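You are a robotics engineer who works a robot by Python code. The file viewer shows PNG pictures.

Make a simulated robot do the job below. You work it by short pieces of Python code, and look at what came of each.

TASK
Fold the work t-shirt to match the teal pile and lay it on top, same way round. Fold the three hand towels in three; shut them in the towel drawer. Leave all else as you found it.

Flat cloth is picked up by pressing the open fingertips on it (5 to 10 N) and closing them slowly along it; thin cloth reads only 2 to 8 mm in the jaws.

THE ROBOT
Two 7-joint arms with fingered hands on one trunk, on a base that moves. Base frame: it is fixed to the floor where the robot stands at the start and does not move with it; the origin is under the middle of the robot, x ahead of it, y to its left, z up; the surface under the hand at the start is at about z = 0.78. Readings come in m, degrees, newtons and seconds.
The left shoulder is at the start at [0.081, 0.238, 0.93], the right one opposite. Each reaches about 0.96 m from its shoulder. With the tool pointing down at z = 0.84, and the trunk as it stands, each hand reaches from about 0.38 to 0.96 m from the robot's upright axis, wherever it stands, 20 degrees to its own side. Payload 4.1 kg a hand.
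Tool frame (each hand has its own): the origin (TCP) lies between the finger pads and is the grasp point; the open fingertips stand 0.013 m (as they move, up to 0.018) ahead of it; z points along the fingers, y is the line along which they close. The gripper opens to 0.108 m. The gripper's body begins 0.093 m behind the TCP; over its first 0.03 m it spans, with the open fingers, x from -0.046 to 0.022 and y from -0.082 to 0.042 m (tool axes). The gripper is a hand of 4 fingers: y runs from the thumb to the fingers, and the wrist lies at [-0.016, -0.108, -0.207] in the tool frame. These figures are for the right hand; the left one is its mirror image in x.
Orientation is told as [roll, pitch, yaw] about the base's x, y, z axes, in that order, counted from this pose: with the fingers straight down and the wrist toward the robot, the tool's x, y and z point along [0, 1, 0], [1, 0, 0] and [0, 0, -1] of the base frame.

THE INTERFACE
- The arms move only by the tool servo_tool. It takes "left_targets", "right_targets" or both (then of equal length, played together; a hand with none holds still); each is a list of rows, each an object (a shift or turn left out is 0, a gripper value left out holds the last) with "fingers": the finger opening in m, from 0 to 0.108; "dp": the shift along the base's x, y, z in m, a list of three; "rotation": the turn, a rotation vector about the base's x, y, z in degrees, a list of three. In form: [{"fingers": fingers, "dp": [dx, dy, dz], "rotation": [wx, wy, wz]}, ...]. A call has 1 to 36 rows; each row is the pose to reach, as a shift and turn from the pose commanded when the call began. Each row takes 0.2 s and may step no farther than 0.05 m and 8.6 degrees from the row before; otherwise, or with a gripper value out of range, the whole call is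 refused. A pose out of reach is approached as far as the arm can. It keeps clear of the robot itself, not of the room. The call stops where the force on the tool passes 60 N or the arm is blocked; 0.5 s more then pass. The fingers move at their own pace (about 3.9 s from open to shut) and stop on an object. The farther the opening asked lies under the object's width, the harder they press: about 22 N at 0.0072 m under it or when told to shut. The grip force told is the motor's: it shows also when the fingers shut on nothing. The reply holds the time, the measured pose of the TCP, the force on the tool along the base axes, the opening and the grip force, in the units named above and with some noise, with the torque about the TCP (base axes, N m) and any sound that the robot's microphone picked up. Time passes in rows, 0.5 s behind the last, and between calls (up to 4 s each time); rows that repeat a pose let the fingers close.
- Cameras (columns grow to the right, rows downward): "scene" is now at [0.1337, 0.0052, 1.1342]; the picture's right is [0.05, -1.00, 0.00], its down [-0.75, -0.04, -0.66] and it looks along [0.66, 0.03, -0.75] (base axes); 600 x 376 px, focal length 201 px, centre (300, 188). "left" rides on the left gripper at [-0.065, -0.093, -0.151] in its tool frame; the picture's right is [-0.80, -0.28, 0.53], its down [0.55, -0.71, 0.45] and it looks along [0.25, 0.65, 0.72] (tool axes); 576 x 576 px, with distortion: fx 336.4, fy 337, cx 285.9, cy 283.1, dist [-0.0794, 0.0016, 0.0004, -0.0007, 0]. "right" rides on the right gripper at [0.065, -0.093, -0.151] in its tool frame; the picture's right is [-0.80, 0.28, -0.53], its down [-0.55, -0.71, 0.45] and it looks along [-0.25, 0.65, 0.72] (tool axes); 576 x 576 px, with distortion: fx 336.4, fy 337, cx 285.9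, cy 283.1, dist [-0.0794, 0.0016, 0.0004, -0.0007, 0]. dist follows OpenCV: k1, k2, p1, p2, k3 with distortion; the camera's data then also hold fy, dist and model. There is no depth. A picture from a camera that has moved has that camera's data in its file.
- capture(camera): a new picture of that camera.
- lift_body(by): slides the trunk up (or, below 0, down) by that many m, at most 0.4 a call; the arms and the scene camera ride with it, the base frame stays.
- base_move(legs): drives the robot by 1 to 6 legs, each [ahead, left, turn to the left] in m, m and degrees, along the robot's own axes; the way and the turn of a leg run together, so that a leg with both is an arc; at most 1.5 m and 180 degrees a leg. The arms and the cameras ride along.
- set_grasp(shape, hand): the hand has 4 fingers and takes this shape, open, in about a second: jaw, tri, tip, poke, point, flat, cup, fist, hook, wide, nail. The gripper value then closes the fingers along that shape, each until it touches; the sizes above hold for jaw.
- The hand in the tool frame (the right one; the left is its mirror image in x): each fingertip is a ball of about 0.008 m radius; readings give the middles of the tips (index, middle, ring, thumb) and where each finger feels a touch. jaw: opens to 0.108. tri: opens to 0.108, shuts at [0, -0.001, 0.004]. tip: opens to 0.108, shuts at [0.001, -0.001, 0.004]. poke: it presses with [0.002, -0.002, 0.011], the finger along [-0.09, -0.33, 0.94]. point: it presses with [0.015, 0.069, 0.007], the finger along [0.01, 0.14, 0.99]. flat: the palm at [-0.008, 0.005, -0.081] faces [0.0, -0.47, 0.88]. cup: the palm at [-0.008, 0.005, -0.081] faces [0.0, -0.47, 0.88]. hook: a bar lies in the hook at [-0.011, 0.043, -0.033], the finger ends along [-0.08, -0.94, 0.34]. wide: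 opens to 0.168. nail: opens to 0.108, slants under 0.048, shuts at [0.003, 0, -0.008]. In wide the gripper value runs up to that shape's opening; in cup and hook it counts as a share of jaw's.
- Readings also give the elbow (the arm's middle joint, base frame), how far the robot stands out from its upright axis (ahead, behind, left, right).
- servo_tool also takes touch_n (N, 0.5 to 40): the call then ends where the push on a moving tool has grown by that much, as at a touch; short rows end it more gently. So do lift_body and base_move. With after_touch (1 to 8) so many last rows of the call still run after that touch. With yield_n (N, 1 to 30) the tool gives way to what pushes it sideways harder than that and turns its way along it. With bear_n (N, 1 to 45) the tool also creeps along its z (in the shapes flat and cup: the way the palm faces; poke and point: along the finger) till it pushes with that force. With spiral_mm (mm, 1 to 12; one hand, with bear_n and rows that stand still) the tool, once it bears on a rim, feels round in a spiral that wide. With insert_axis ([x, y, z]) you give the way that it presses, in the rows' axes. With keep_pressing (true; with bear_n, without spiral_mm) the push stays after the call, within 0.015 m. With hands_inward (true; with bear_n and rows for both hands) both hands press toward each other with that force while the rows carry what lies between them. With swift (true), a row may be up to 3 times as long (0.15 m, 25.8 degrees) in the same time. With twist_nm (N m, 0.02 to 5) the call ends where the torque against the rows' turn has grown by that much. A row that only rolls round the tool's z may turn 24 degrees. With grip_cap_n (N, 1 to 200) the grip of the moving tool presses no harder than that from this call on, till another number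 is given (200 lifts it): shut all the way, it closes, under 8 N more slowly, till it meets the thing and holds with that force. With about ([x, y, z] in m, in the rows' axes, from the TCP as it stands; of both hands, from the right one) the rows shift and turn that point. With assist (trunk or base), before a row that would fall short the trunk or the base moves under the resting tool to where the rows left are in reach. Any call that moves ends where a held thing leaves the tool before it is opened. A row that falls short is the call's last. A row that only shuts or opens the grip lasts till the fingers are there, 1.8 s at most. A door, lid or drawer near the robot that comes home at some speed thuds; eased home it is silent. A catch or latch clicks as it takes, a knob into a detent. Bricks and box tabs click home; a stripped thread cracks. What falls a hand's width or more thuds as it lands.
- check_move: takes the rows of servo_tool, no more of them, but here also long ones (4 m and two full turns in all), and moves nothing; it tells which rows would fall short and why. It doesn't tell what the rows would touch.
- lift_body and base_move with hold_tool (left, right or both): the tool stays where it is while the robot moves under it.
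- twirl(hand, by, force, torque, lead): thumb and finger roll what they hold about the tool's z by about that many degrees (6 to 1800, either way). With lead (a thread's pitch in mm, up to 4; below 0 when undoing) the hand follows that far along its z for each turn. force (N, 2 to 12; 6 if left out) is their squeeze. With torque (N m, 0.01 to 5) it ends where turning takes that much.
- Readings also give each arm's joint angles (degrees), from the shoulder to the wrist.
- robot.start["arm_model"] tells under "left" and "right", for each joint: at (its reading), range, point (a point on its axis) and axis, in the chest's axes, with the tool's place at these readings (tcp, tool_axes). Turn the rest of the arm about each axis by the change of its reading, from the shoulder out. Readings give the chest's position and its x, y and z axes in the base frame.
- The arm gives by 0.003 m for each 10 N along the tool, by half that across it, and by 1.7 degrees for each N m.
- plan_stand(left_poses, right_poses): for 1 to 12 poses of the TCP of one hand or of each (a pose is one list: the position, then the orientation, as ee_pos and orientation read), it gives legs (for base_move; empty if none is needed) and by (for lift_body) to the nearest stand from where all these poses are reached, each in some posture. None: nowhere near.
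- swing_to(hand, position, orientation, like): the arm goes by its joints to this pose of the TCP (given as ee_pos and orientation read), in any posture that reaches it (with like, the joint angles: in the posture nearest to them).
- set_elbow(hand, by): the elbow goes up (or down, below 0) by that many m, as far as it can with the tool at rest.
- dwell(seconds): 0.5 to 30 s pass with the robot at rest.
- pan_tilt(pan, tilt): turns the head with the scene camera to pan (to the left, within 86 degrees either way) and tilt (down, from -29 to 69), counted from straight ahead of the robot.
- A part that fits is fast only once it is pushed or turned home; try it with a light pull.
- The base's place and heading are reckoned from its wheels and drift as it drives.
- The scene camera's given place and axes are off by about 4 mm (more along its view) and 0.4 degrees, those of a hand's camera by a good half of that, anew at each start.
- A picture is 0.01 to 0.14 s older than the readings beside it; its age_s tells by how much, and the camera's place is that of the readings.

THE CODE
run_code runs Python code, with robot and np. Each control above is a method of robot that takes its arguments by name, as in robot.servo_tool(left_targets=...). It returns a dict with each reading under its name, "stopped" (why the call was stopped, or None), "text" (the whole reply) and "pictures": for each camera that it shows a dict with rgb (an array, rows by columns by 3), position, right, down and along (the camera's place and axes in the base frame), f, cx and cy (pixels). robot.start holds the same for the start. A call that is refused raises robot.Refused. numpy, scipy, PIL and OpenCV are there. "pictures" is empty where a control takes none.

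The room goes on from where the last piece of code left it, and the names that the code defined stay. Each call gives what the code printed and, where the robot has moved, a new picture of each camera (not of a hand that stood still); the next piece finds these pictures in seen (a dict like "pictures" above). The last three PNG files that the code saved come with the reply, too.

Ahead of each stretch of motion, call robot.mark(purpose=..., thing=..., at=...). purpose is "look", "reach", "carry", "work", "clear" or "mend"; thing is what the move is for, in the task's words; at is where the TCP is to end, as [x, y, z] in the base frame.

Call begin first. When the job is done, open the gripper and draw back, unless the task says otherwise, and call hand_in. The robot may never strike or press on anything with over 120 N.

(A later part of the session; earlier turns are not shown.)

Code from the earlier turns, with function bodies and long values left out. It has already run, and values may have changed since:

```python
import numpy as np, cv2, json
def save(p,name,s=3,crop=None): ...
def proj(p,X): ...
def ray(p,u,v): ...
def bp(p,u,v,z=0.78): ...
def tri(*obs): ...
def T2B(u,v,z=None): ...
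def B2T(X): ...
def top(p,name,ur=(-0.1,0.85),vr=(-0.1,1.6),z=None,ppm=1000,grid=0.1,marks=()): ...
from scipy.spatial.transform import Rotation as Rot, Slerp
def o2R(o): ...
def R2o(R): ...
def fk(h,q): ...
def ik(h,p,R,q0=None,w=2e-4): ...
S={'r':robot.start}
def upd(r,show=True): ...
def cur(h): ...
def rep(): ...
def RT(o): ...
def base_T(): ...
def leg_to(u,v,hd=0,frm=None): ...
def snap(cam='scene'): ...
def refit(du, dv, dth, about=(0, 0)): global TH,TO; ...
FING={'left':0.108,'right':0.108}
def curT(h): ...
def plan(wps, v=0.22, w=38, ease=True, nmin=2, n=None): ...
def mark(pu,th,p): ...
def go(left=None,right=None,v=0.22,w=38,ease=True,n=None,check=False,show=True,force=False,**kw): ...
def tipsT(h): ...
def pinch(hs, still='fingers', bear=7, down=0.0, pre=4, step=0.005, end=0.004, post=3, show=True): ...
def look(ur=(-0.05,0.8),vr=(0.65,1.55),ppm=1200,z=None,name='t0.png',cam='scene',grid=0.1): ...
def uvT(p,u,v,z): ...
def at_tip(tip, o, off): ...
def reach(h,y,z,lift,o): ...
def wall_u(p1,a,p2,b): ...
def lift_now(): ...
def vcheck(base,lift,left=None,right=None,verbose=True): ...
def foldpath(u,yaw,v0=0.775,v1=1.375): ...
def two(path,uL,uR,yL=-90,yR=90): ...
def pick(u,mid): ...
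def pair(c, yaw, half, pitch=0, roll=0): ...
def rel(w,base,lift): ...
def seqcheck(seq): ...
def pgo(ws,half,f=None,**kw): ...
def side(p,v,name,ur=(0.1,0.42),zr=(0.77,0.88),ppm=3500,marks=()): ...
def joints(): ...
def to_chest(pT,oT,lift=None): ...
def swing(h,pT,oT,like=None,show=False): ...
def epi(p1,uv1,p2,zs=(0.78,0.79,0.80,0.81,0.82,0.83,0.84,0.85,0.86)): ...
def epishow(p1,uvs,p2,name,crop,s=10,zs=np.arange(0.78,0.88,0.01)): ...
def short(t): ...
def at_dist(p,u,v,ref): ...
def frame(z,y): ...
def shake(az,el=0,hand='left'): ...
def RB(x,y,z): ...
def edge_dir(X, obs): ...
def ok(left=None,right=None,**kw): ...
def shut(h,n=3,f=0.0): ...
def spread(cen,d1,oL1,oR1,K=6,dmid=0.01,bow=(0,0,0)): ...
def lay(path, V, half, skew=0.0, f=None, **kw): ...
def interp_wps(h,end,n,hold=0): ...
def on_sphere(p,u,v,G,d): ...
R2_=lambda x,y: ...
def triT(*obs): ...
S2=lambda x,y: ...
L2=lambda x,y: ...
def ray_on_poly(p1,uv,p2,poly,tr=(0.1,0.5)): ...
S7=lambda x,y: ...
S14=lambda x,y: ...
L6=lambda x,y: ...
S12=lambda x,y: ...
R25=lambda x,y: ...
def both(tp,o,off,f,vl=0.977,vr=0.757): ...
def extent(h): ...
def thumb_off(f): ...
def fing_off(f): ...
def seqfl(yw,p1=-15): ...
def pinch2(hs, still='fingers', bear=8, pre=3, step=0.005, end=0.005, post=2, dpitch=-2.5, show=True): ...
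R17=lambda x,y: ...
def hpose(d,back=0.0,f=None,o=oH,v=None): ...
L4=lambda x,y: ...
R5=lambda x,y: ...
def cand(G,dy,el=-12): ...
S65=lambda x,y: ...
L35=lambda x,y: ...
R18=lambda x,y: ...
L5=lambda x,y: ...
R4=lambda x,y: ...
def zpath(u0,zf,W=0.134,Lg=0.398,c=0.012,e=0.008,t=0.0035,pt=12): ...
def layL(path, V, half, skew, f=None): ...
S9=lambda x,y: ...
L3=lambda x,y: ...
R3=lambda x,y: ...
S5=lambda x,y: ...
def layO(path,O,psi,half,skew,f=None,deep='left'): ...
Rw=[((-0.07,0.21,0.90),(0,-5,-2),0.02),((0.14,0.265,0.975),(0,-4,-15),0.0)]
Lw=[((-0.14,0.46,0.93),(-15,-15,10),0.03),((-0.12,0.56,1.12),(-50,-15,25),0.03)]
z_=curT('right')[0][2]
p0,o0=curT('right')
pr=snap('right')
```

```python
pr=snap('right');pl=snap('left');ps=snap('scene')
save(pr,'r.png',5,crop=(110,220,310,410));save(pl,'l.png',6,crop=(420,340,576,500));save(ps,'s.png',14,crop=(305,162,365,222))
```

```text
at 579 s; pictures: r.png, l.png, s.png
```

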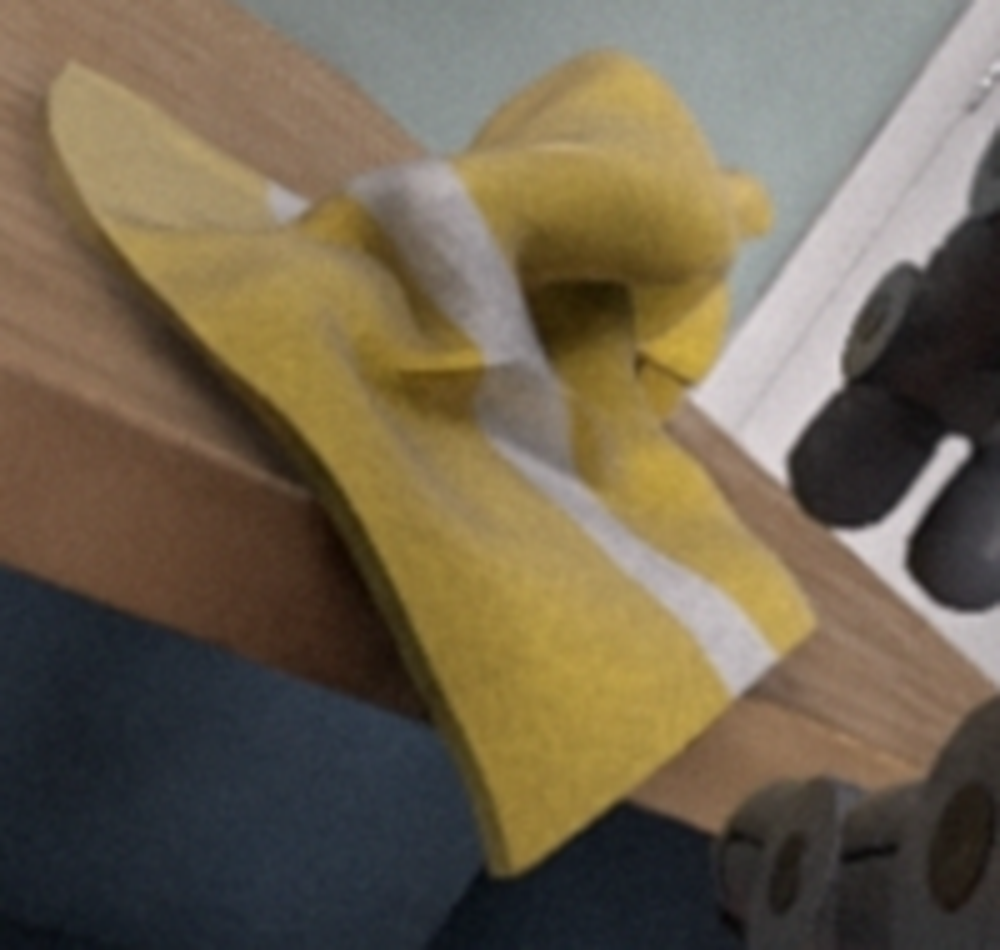

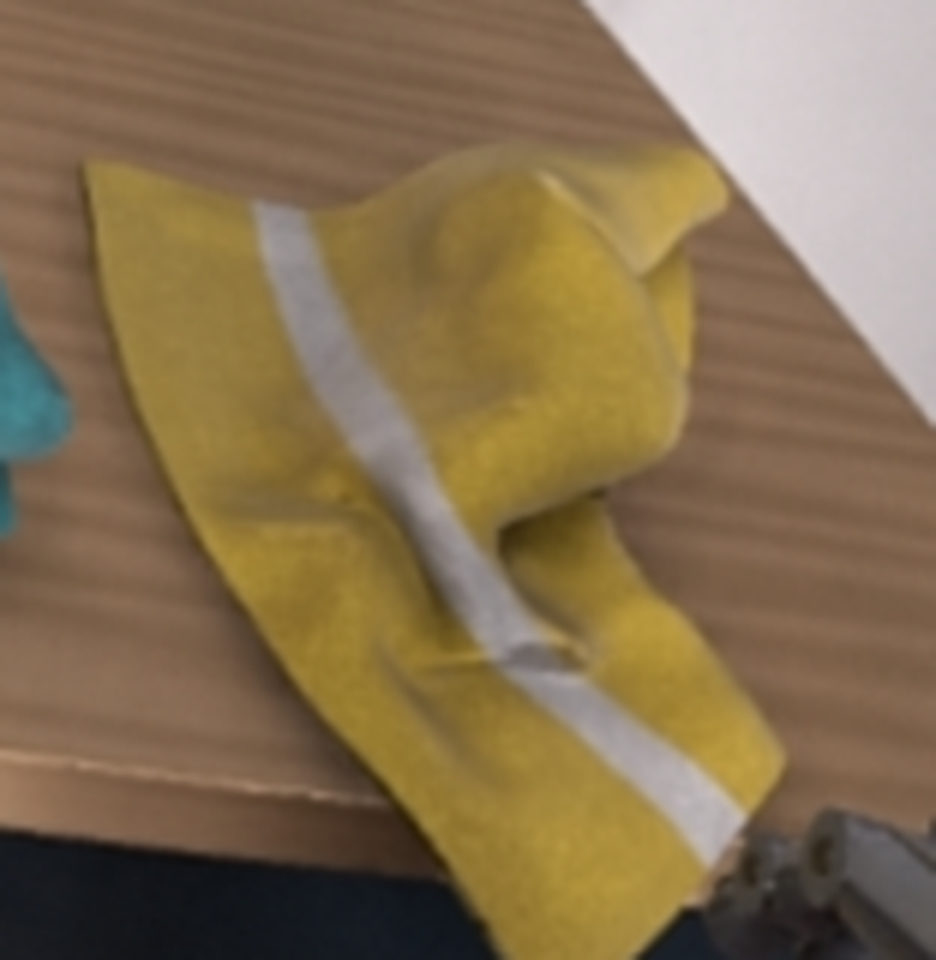

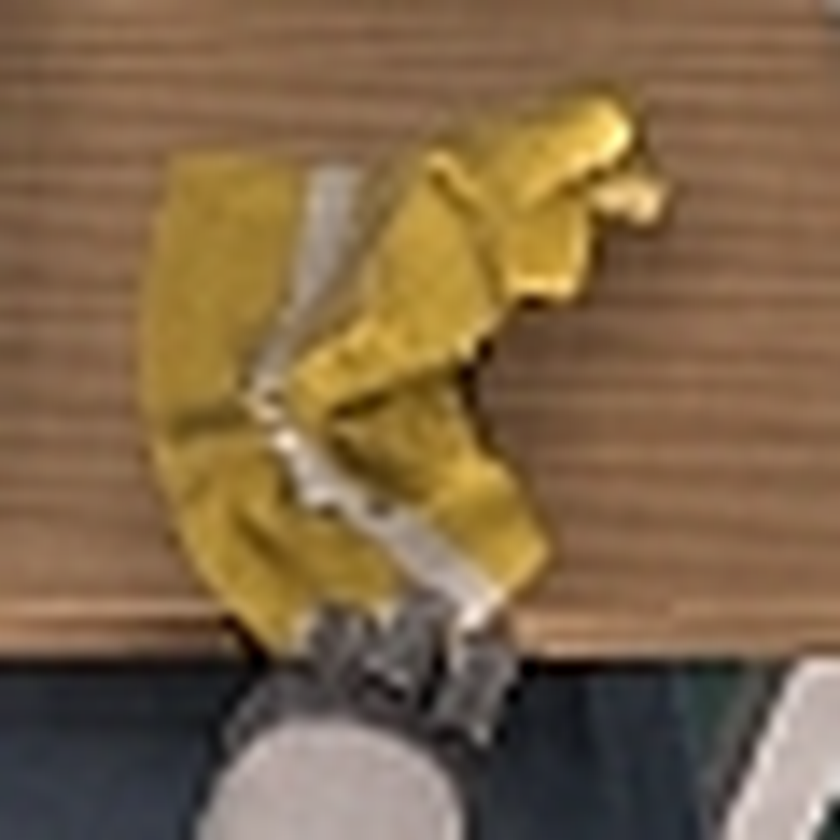

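```python
save(pl,'l.png',8,crop=(460,450,576,540))
m=(pl['rgb'][480:540,470:560].astype(int));yel=(m[...,0]>90)&(m[...,0]-m[...,2]>50)&(m[...,1]-m[...,2]>40)
ys,xs=np.nonzero(yel);k=ys.argmax();tipL=(470+xs[ys>=ys.max()-0].mean()+0.5,480+ys.max()+1.0);print(tipL)
Ct,e=triT((pr,212,395.3),(pl,*tipL));St,e2=triT((pr,261,355.6),(pl,541.7,480.3));print(Ct,e,St,e2)
print('short edge',[ray_on_poly(pr,(110+a/5,220+b/5),pl,[(420+x/6,340+y/6) for x,y in[(250,620),(340,740),(400,810),(460,890),(505,960)]]+[tipL],tr=(0.1,0.3))[2].round(3) for a,b in[(480,790),(430,660),(380,560),(330,470)]])
```

```text
(np.float64(512.5), np.float64(511.0))
[-0.0277  0.2203  0.7532] [0.0006 0.0006] [0.0003 0.179  0.7841] [0.0009 0.0009]
short edge [array([-0.029,  0.233,  0.764]), array([-0.025,  0.248,  0.776]), array([-0.016,  0.257,  0.783]), array([-0.008,  0.266,  0.788])]
at 579 s; pictures: l.png
```

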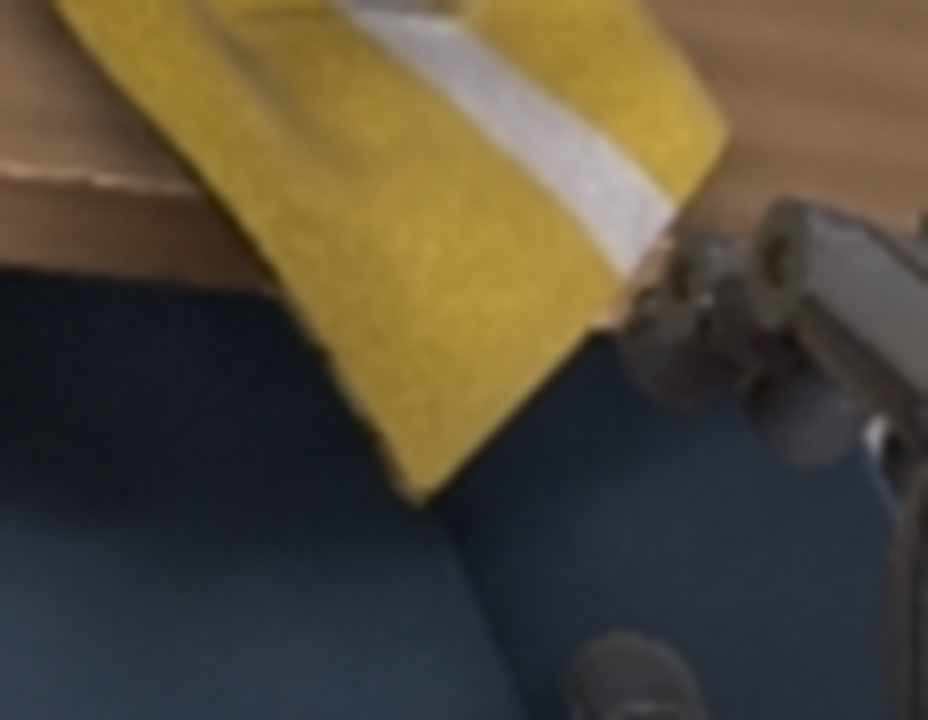

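```python
oC=(0,-46,-30)
def th(p,f,o=oC): return (at_tip(p,o,(-0.002,-(f/2+0.008),0.003)),o,f)
Rw=[th((-0.052,0.234,0.744),0.06),th((-0.024,0.222,0.741),0.06),th((-0.014,0.221,0.762),0.055),th((-0.014,0.221,0.782),0.03)]
for w in Rw: print(np.round(w[0],3),'fingers',(np.array(w[0])+o2R(oC)@np.array([0.009,w[2]/2+0.008,0.004])).round(3))
go(right=Rw,v=0.05,check=True)
def armpts(h,pT,oT):
    q,e=ik(h,*to_chest(pT,oT),S['r'][h+'_joint angles']);a,b,pts=fk(h,q);r=S['r'];C=np.array(r['chest axes']).T;c=np.array(r['chest position'])
    return q.round(),[B2T(c+C@np.array(p)).round(3) for p in pts]
print(armpts('right',Rw[1][0],oC));print(armpts('right',*curT('right')))
```

```text
[-0.03   0.224  0.773] fingers [-0.     0.217  0.798]
[-0.002  0.212  0.77 ] fingers [0.028 0.205 0.795]
[0.006 0.211 0.79 ] fingers [0.035 0.206 0.812]
[-0.001  0.216  0.801] fingers [0.02  0.214 0.814]
15 every row is in reach
(array([ 20.,   6., -50.,  50., -71., -72., 120.]), [array([-0.586,  0.187,  1.326]), array([-0.578,  0.114,  1.327]), array([-0.539,  0.105,  1.219]), array([-0.432,  0.11 ,  0.972]), array([-0.368,  0.153,  0.893]), array([-0.204,  0.31 ,  0.836]), array([-0.157,  0.282,  0.83 ])])
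(array([  9.,   9., -49.,  70., -79., -71., 109.]), [array([-0.586,  0.187,  1.326]), array([-0.582,  0.113,  1.326]), array([-0.565,  0.096,  1.214]), array([-0.504,  0.082,  0.951]), array([-0.439,  0.141,  0.886]), array([-0.28 ,  0.312,  0.869]), array([-0.231,  0.289,  0.864])])
at 579 s; pictures: scene
```

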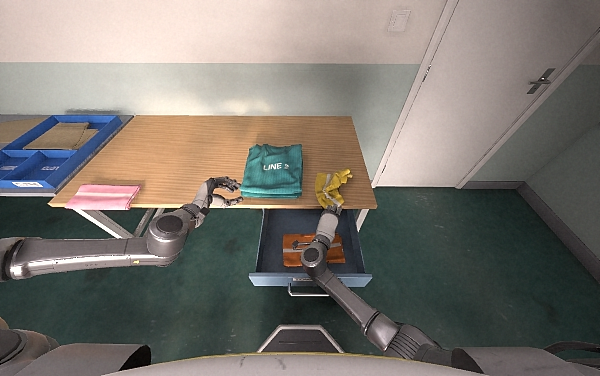

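```python
mark('reach','yellow hand towel',Rw[-1][0])
go(right=[((-0.06,0.232,0.795),oC,0.058)]+Rw,v=0.05);print(tipsT('right'))
pr=snap('right');pl=snap('left');save(pr,'r.png',4,crop=(150,230,390,470));save(pl,'l.png',7,crop=(450,410,576,540))
```

```text
t=582.1 stop=stopped in row 15 (right hand): the held thing left the tool; the commanded pose is now the measured one
  l T[-0.1194  0.5602  1.0201] o[-49.7 -15.1  24.6] F[-1.3, 1.4, 1.9] op 0.0306 g 0.1
  r T[-0.0003  0.2162  0.8005] o[ -0.2 -46.3 -29.8] F[2.9, -2.0, -1.9] op 0.0353 g 0.1
  right joints allow a turn about the tool's z of: [20.0, -330.0]
  stopped in row 15 (right hand): the held thing left the tool; the commanded pose is now the measured one
[[ 0.0208  0.2139  0.8152]
 [ 0.0142  0.1966  0.8181]
 [ 0.003   0.1836  0.8204]
 [-0.01    0.2215  0.7867]]
at 582 s; pictures: scene, right, r.png, l.png
```

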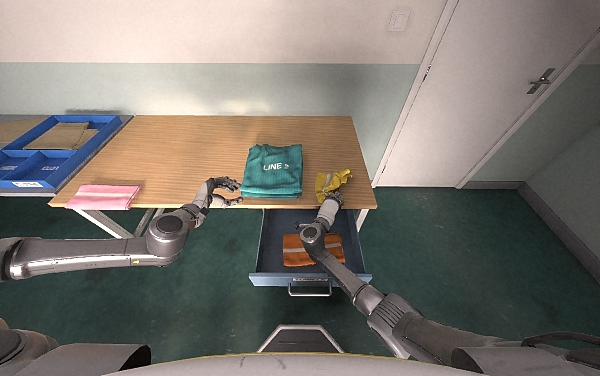

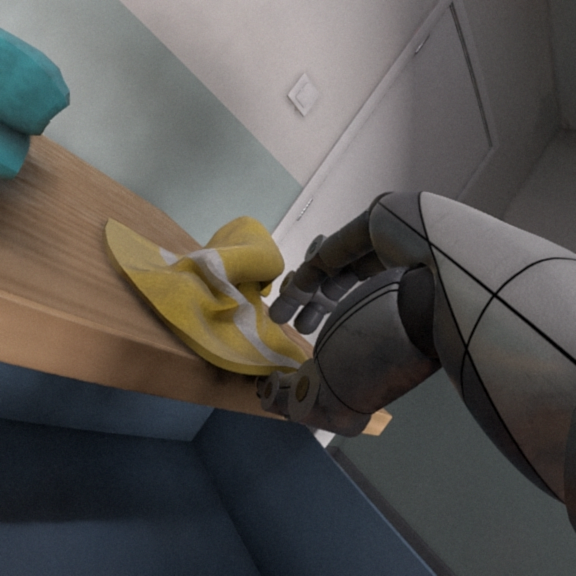

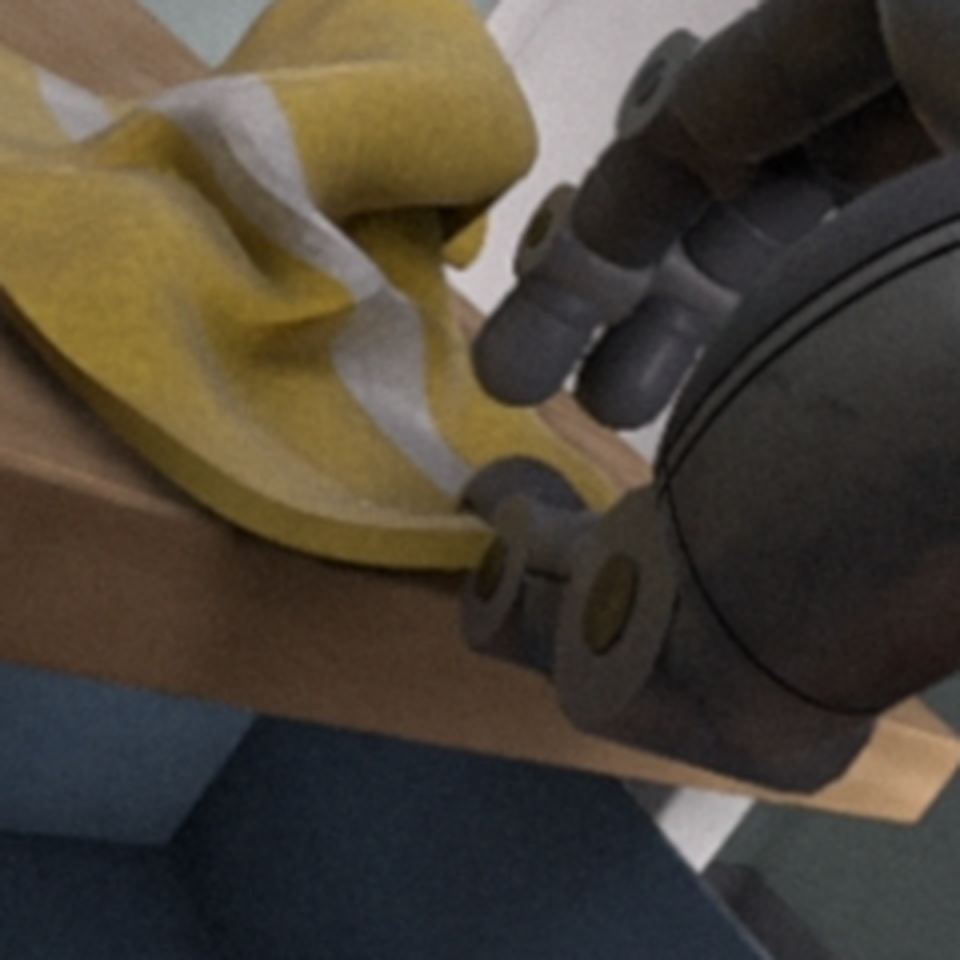

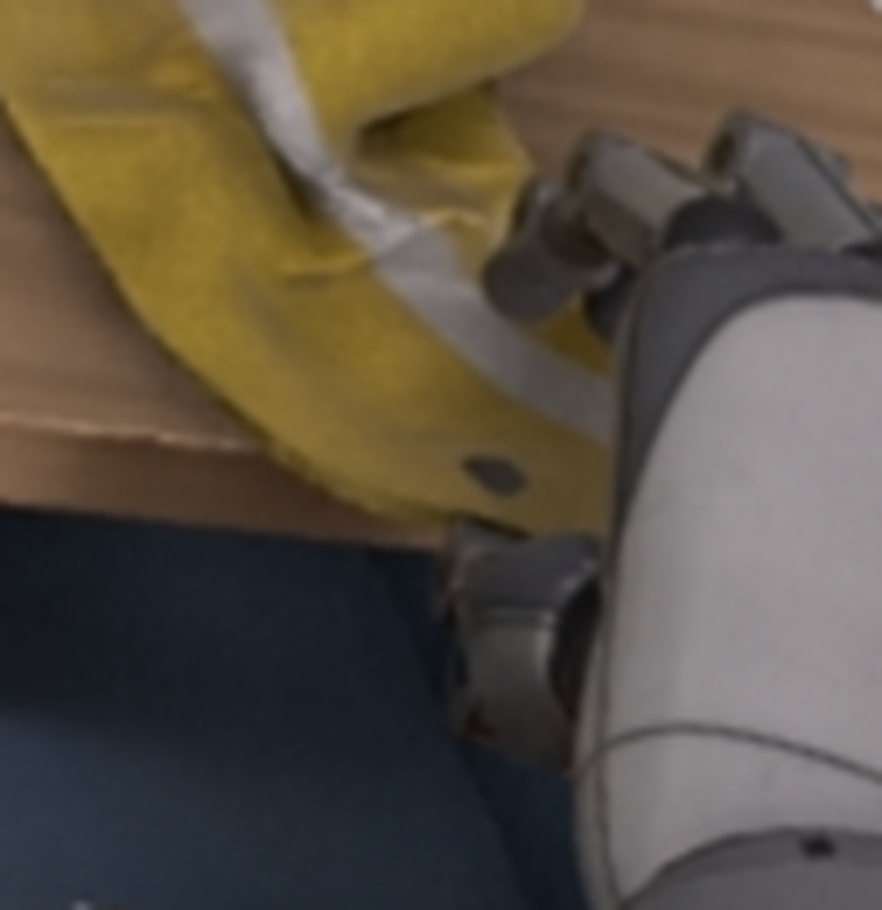

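```python
FING['right']=0.035
mark('work','yellow hand towel',(-0.005,0.219,0.795))
go(right=[th((-0.010,0.2205,0.7865),0.0)],n=7,ease=False,show=False);shut('right',2);print(tipsT('right'))
pr=snap('right');pl=snap('left');save(pr,'r.png',4,crop=(150,230,390,470));save(pl,'l.png',7,crop=(450,410,576,540))
```

```text
t=585.1 stop=None
  l T[-0.1194  0.5601  1.0201] o[-49.7 -15.1  24.6] F[-1.3, 1.4, 1.9] op 0.0306 g 0.0
  r T[-0.0063  0.2202  0.7943] o[  0.3 -46.1 -30. ] F[2.5, -1.3, 0.0] op 0.0000 g 21.8
  right joints allow a turn about the tool's z of: [20.0, -330.0]
[[ 0.0027  0.2232  0.7924]
 [-0.0032  0.2084  0.7941]
 [-0.0189  0.1965  0.7939]
 [-0.0092  0.2228  0.7854]]
at 585 s; pictures: scene, right, r.png, l.png
```

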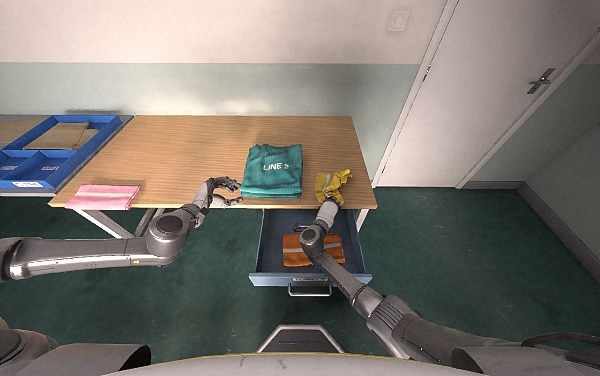

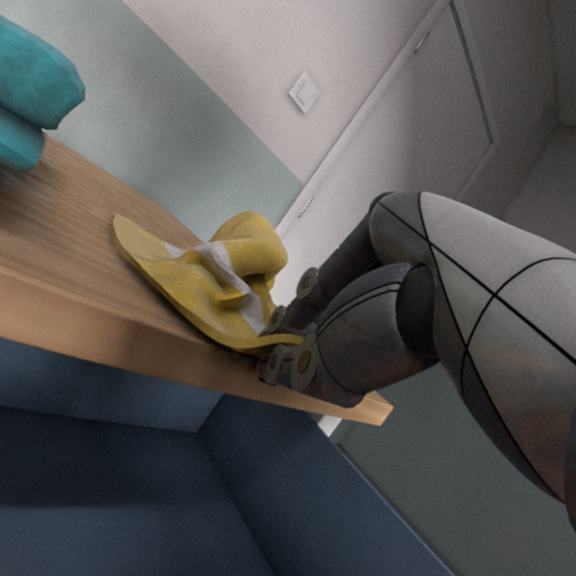

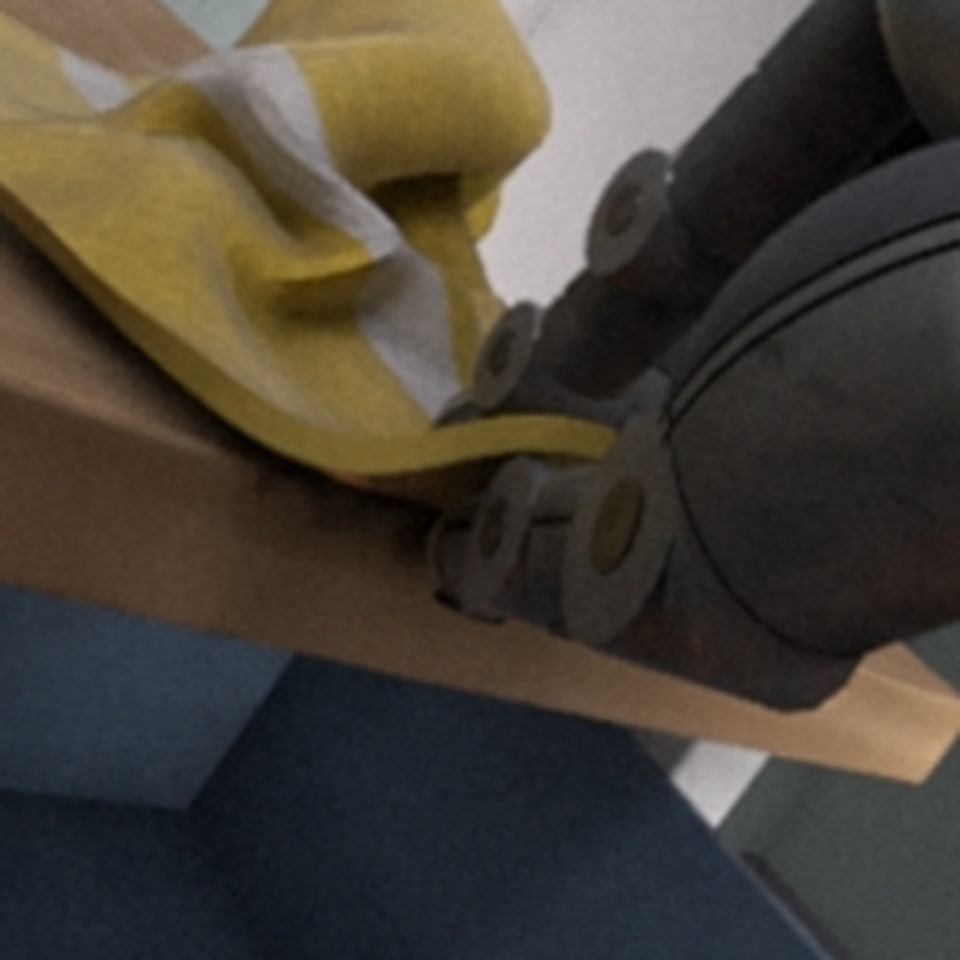

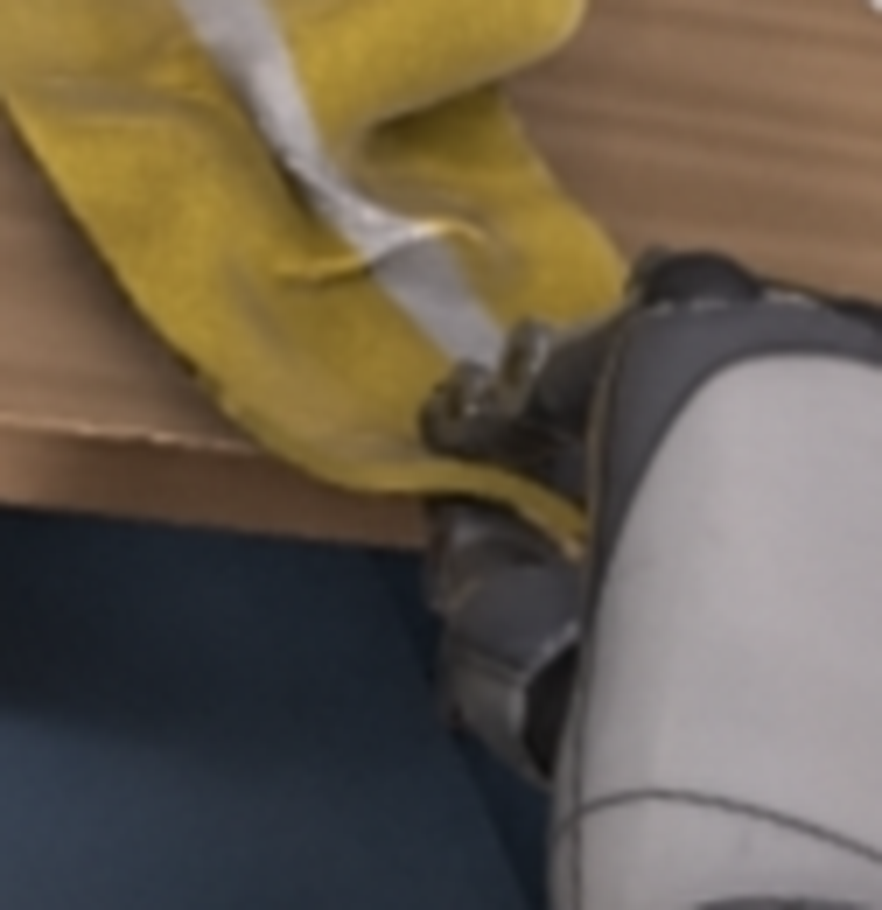

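```python
mark('carry','yellow hand towel',(0.0,0.25,1.36))
upd(robot.lift_body(by=0.098),False);print(lift_now())
G=(0.0,0.25,1.36)
Rw=[((0.04,0.21,1.02),(-10,-35,-18)),((0.05,0.21,1.2),(-30,-22,0)),((0.025,0.23,1.32),(-48,-12,18)),(G,(-55,-8,25))]
Lw=interp_wps('left',((-0.07,0.42,1.16),shake(-62,-12),0.035),4,1)
go(Lw,Rw,v=0.18);joints()
```

```text
0.49650000000000005
t=591.3 stop=None
  l T[-0.07    0.4191  1.1607] o[-77.9  -0.3  28. ] F[-2.8, -0.2, -0.4] op 0.0355 g 0.0
  r T[0.0003 0.2495 1.3604] o[-55.2  -8.   25. ] F[2.2, 0.1, -3.9] op 0.0000 g 22.3
  left joints allow a turn about the tool's z of: [340.0, -110.0]
  right joints allow a turn about the tool's z of: [100.0, -30.0]
left [13.7, 37.2, -47.7, 118.4, -30.3, -37.0, 148.2] elbow [-0.4777  0.7989  1.119 ]
right [56.5, 12.1, -40.5, 110.9, -18.7, -115.6, -3.7] elbow [-0.2376  0.1134  1.236 ]
at 591 s; pictures: scene, right, left
```

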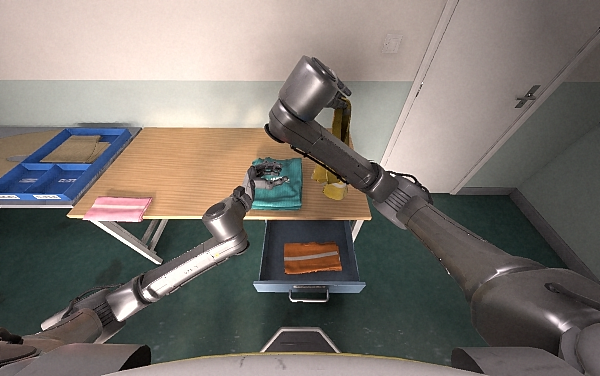

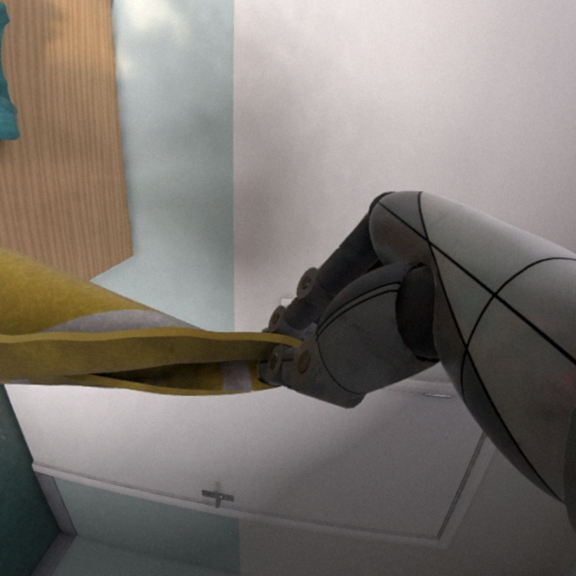

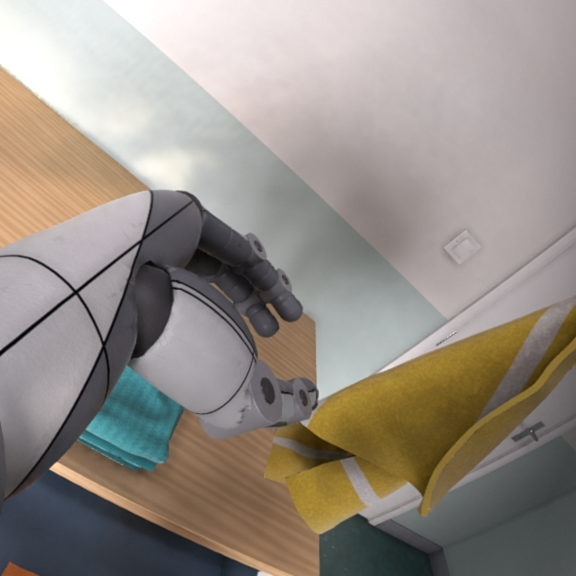

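```python
pl=snap('left');pr=snap('right');ps=snap('scene')
save(pl,'l.png',3.3,crop=(256,280,576,560));save(pr,'r.png',3.3,crop=(0,230,330,420));save(ps,'s.png',8,crop=(295,85,385,210))
```

```text
at 595 s; pictures: l.png, r.png, s.png
```

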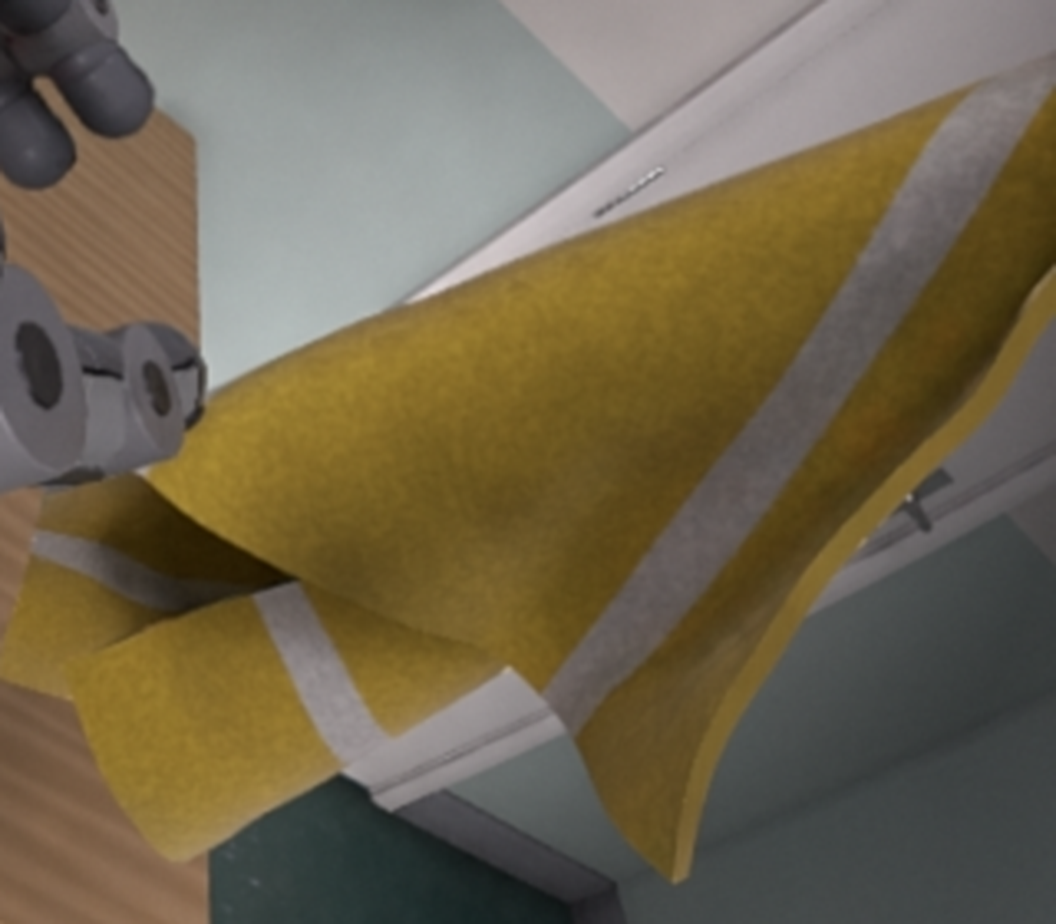

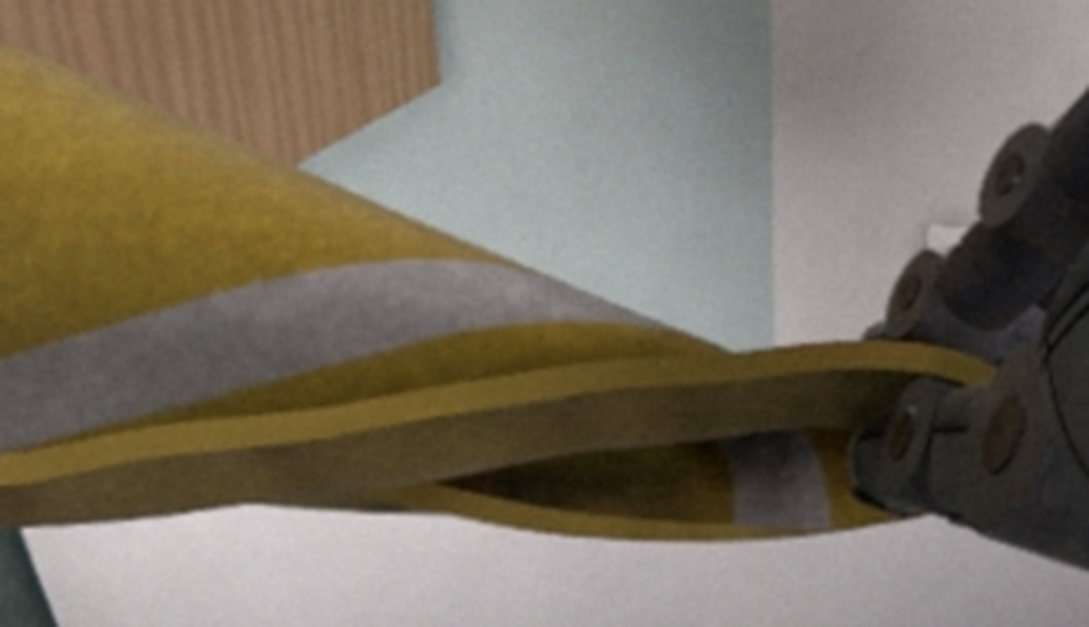

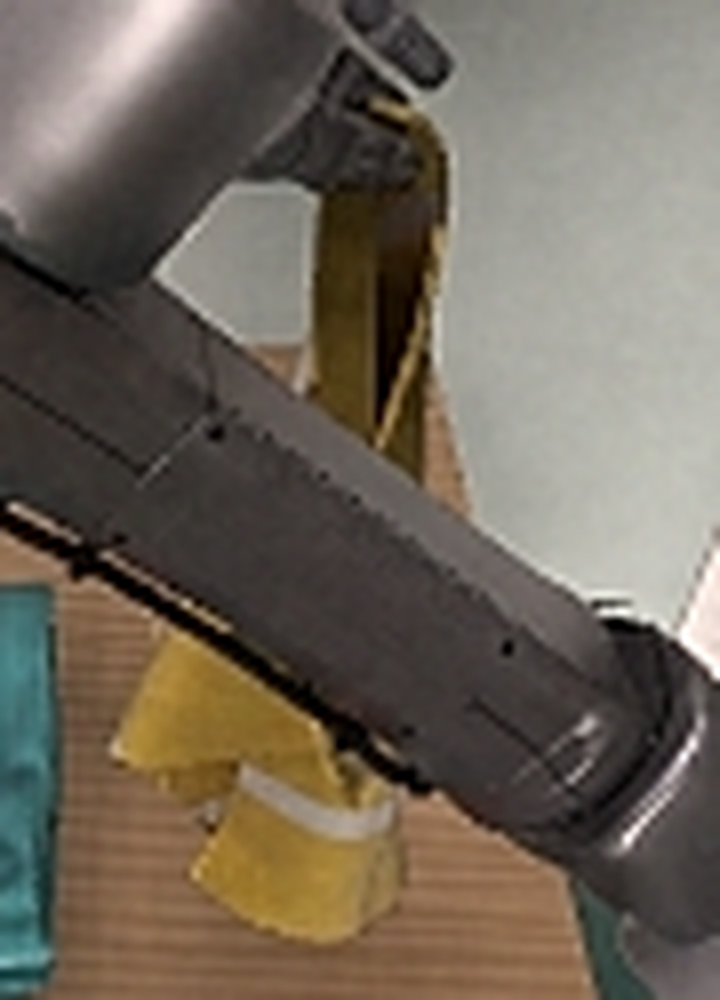

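```python
L33=lambda x,y:(256+x/3.3,280+y/3.3);R33=lambda x,y:(x/3.3,230+y/3.3);S8=lambda x,y:(295+x/8,85+y/8)
print('corner?',triT((pl,*L33(680,882)),(ps,*S8(112,757))))
print('lobe?',triT((pl,*L33(140,475)),(ps,*S8(112,757))))
hemR=[R33(*a) for a in[(860,352),(720,365),(560,385),(400,415),(250,432),(120,445),(0,468)]]
for a in [(1050,290),(990,395),(900,480),(820,575),(750,680)]:
    e,t_,X=ray_on_poly(pl,L33(*a),pr,hemR);print(a,round(e,2),round(t_,3),X.round(3))
G_=curT('right')[0]
for d in (0.235,0.245,0.255): print(d,on_sphere(pl,*L33(680,882),G_,d))
print(B2T(pl['position']),B2T(pr['position']))
print('stripe R cam',[ray_on_poly(pl,L33(*a),pr,[R33(*b) for b in[(620,315),(450,290),(300,315),(150,360),(0,405)]])[2].round(3) for a in[(1010,100),(930,210),(850,340)]])
```

```text
corner? (array([-0.1378,  0.329 ,  1.1882]), array([0.0107, 0.0107]))
lobe? (array([-0.0061,  0.3218,  1.0603]), array([0.0007, 0.0007]))
(1050, 290) nan 0.1 [-0.157  0.412  1.259]
(990, 395) nan 0.1 [-0.16   0.41   1.252]
(900, 480) nan 0.1 [-0.162  0.41   1.243]
(820, 575) nan 0.1 [-0.165  0.409  1.235]
(750, 680) nan 0.1 [-0.17   0.409  1.227]
0.235 None
0.245 [array([-0.1465,  0.3307,  1.1818]), array([-0.1076,  0.2396,  1.1406])]
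0.255 [array([-0.1592,  0.3605,  1.1953]), array([-0.0948,  0.2097,  1.1272])]
[-0.2159  0.4931  1.2552] [-0.1564  0.3544  1.3803]
stripe R cam [array([-0.148,  0.42 ,  1.266]), array([-0.15 ,  0.418,  1.257]), array([-0.154,  0.415,  1.246])]
at 595 s; pictures: none, as the robot has not moved
```

```python
def ray_on_poly(p1,uv,p2,poly,tr=(0.1,0.5)):
    o_,d_=ray(p1,*uv);poly=np.array(poly,float);best=(1e9,0,np.zeros(3))
    for t_ in np.arange(*tr,0.0005):
        X=o_+t_*d_;q=proj(p2,X)
        if not np.all(np.isfinite(q)): continue
        a=poly[:-1];b=poly[1:];s_=np.clip(((q-a)*(b-a)).sum(1)/((b-a)**2).sum(1),0,1)
        e=np.linalg.norm(a+(b-a)*s_[:,None]-q,axis=1).min()
        if e<best[0]: best=(e,t_,B2T(X))
    return best
hemR2=hemR+[R33(-300,520),R33(-700,590)]
for a in [(1050,290),(990,395),(900,480),(820,575),(750,680),(700,780),(680,880)]:
    e,t_,X=ray_on_poly(pl,L33(*a),pr,hemR2);print(a,round(e,2),round(t_,3),X.round(3),round(np.linalg.norm(X-G_),3))
strR=[R33(*b) for b in[(620,315),(450,290),(300,315),(150,360),(0,405),(-200,465)]]
for a in[(1010,100),(930,210),(850,340),(740,490)]:
    e,t_,X=ray_on_poly(pl,L33(*a),pr,strR);print('stripe',a,round(e,2),X.round(3))
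o_,d_=ray(pl,*L33(680,882))
for t_ in np.arange(0.18,0.34,0.02):
    X=o_+t_*d_;print(round(t_,2),B2T(X).round(3),((proj(ps,X)-[295,85])*8).round())
print(seen['left']['position'],pl['position'])
```

```text
(1050, 290) 0.06 0.291 [-0.045  0.258  1.267] 0.104
(990, 395) 0.18 0.283 [-0.058  0.258  1.245] 0.129
(900, 480) 0.01 0.291 [-0.059  0.25   1.22 ] 0.152
(820, 575) 0.12 0.296 [-0.066  0.245  1.195] 0.178
(750, 680) 0.12 0.299 [-0.078  0.242  1.171] 0.205
(700, 780) 0.18 0.298 [-0.092  0.243  1.153] 0.227
(680, 880) 38.84 0.335 [-0.094  0.209  1.127] 0.255
stripe (1010, 100) 0.01 [0.004 0.256 1.29 ]
stripe (930, 210) 0.19 [-0.013  0.26   1.26 ]
stripe (850, 340) 0.13 [-0.023  0.25   1.228]
stripe (740, 490) 0.15 [-0.032  0.236  1.185]
0.18 [-0.151  0.34   1.186] [ 82. 817.]
0.2 [-0.143  0.323  1.178] [127. 816.]
0.22 [-0.136  0.306  1.171] [172. 814.]
0.24 [-0.129  0.289  1.163] [214. 813.]
0.26 [-0.122  0.272  1.155] [256. 812.]
0.28 [-0.114  0.255  1.148] [295. 810.]
0.3 [-0.107  0.238  1.14 ] [334. 809.]
0.32 [-0.1    0.221  1.132] [371. 808.]
0.34 [-0.093  0.204  1.125] [408. 807.]
[0.2988 0.1199 1.2552] [0.2988 0.1199 1.2552]
at 595 s; pictures: none, as the robot has not moved
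```

```python
G0=G_.copy();C0=np.array([-0.107,0.24,1.14])
def cand2(G,o,dy,el=-22):
    Rz=Rot.from_euler('z',dy,degrees=True).as_matrix();C=np.array(G)+Rz@(C0-G0);t=-12+dy;oL=shake(t,el);R=o2R(oL)
    Rw=interp_wps('right',(G,o),2)+[(G,o)]*2
    gp=C+0.02*R[:,2]-0.02*R[:,0]
    Lw=interp_wps('left',(tuple(gp-0.075*R[:,2]),oL,0.035),2)+[(tuple(gp-0.03*R[:,2]),oL,0.035),(tuple(gp),oL,0.035)]
    return Lw,Rw
for G,o,dy in [((0.02,0.27,1.36),(-45,-15,-20),-45),((0.02,0.27,1.36),(-35,-20,-25),-50),((0.02,0.25,1.36),(-30,-20,-35),-60),((0.03,0.27,1.36),(-40,-25,-15),-40)]:
    Lw,Rw=cand2(G,o,dy);print(G,o);go(Lw,Rw,v=0.2,check=True)
    q,e=ik('right',*to_chest(G,o),S['r']['right_joint angles']);print('  ',q.round(),round(e,4))
```

```text
(0.02, 0.27, 1.36) (-45, -15, -20)
11 left hand would fall short: row 10, 11 (row 10: the arm would meet the other arm; short by 0.015 m and 0.0 degrees; another posture of the arm reaches the last pose; with assist the robot looks for a place from which the rows are in reach)
   [  64.  -17.  -10.   68.  -65. -111.   11.] 0.0
(0.02, 0.27, 1.36) (-35, -20, -25)
12 left hand would fall short: row 12 (row 12: the arm would meet the other arm; short by 0.006 m and 0.0 degrees; another posture of the arm reaches the last pose; with assist the robot looks for a place from which the rows are in reach)
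   [  63.  -16.  -11.   72.  -63. -111.   19.] 0.0
(0.02, 0.25, 1.36) (-30, -20, -35)
14 every row is in reach
   [  64.  -17.   -4.   70.  -68. -112.   25.] 0.0
(0.03, 0.27, 1.36) (-40, -25, -15)
10 left hand would fall short: row 10 (row 10: the arm would meet the other arm; short by 0.008 m and 0.0 degrees; another posture of the arm reaches the last pose; with assist the robot looks for a place from which the rows are in reach)
   [  58.  -13.  -19.   78.  -60. -106.   16.] 0.0
at 600 s; pictures: scene
```

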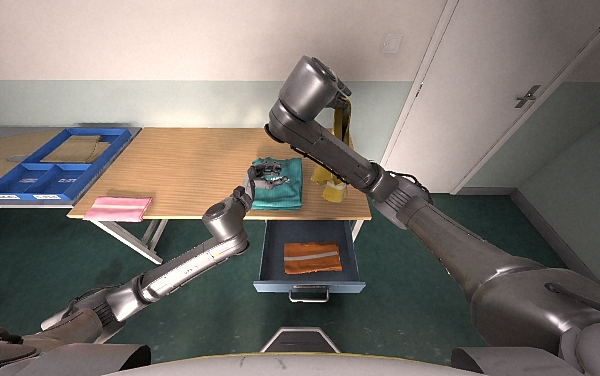

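```python
mark('work','yellow hand towel',tuple(G0))
upd(robot.set_elbow(hand='right',by=0.3));joints()
for G,o,dy in [((0.03,0.27,1.36),(-50,-10,-10),-35),((0.03,0.30,1.36),(-55,-8,0),-25),((0.04,0.27,1.36),(-50,-10,-25),-50)]:
    Lw,Rw=cand2(G,o,dy);print(G,o);go(Lw,Rw,v=0.2,check=True)
ps=snap('scene');pl=snap('left');save(ps,'s.png',8,crop=(295,85,385,210))
```

```text
t=600.5 stop=None
  l T[-0.07    0.4191  1.1607] o[-77.9  -0.3  28. ] F[-2.8, -0.1, -0.4] op 0.0355 g 0.1
  r T[0.0003 0.2495 1.3604] o[-55.2  -8.   25. ] F[2.3, 0.0, -3.9] op 0.0000 g 22.1
  right hand out of reach, approached as far as the arm can: row 1
left [13.7, 37.2, -47.7, 118.4, -30.3, -37.0, 148.2] elbow [-0.4777  0.7989  1.119 ]
right [56.5, 12.1, -40.5, 110.9, -18.7, -115.6, -3.7] elbow [-0.2376  0.1134  1.236 ]
(0.03, 0.27, 1.36) (-50, -10, -10)
10 left hand would fall short: row 8, 9, 10 (row 8: the arm would meet the other arm; short by 0.004 m and 0.0 degrees; another posture of the arm reaches the last pose; with assist the robot looks for a place from which the rows are in reach)
(0.03, 0.3, 1.36) (-55, -8, 0)
8 left hand would fall short: row 6, 7, 8 (row 6: the arm would meet the other arm; short by 0.004 m and 0.0 degrees; another posture of the arm reaches the last pose; with assist the robot looks for a place from which the rows are in reach)
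(0.04, 0.27, 1.36) (-50, -10, -25)
12 every row is in reach
at 601 s; pictures: scene, s.png
```

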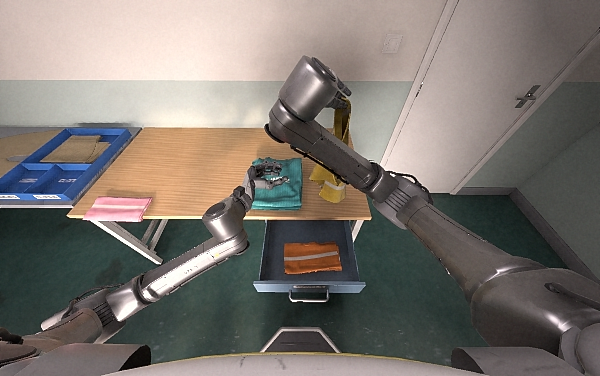

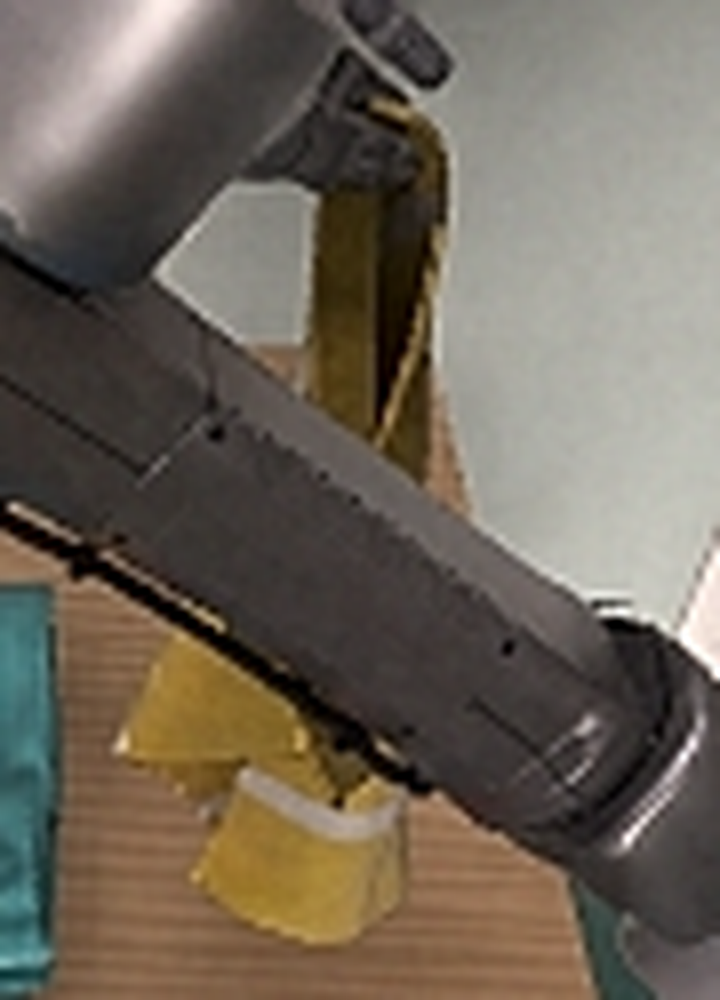

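```python
Lw,Rw=cand2((0.04,0.26,1.37),(-40,-14,-30),-55)
print(ok(Lw,Rw,v=0.2),np.round(Lw[1][0],3))
mark('reach','yellow hand towel',Lw[-1][0])
go(Lw[:2],Rw[:2],v=0.15,w=28);joints()
```

```text
True [-0.046  0.382  1.189]
t=604.0 stop=None
  l T[-0.0464  0.3827  1.1891] o[-68.3   0.   23. ] F[-3.2, 1.1, 0.4] op 0.0355 g 0.0
  r T[0.0394 0.26   1.3698] o[-39.8 -14.1 -29.8] F[0.4, 0.0, -5.2] op 0.0000 g 22.1
  left joints allow a turn about the tool's z of: [350.0, -90.0]
  right joints allow a turn about the tool's z of: [0.0, -30.0]
left [29.8, 41.6, -56.6, 121.9, -12.6, -49.2, 140.7] elbow [-0.3859  0.8094  1.177 ]
right [70.5, -13.7, -7.2, 59.7, -59.9, -116.0, 20.4] elbow [-0.248   0.2867  1.303 ]
at 604 s; pictures: scene, right, left
```

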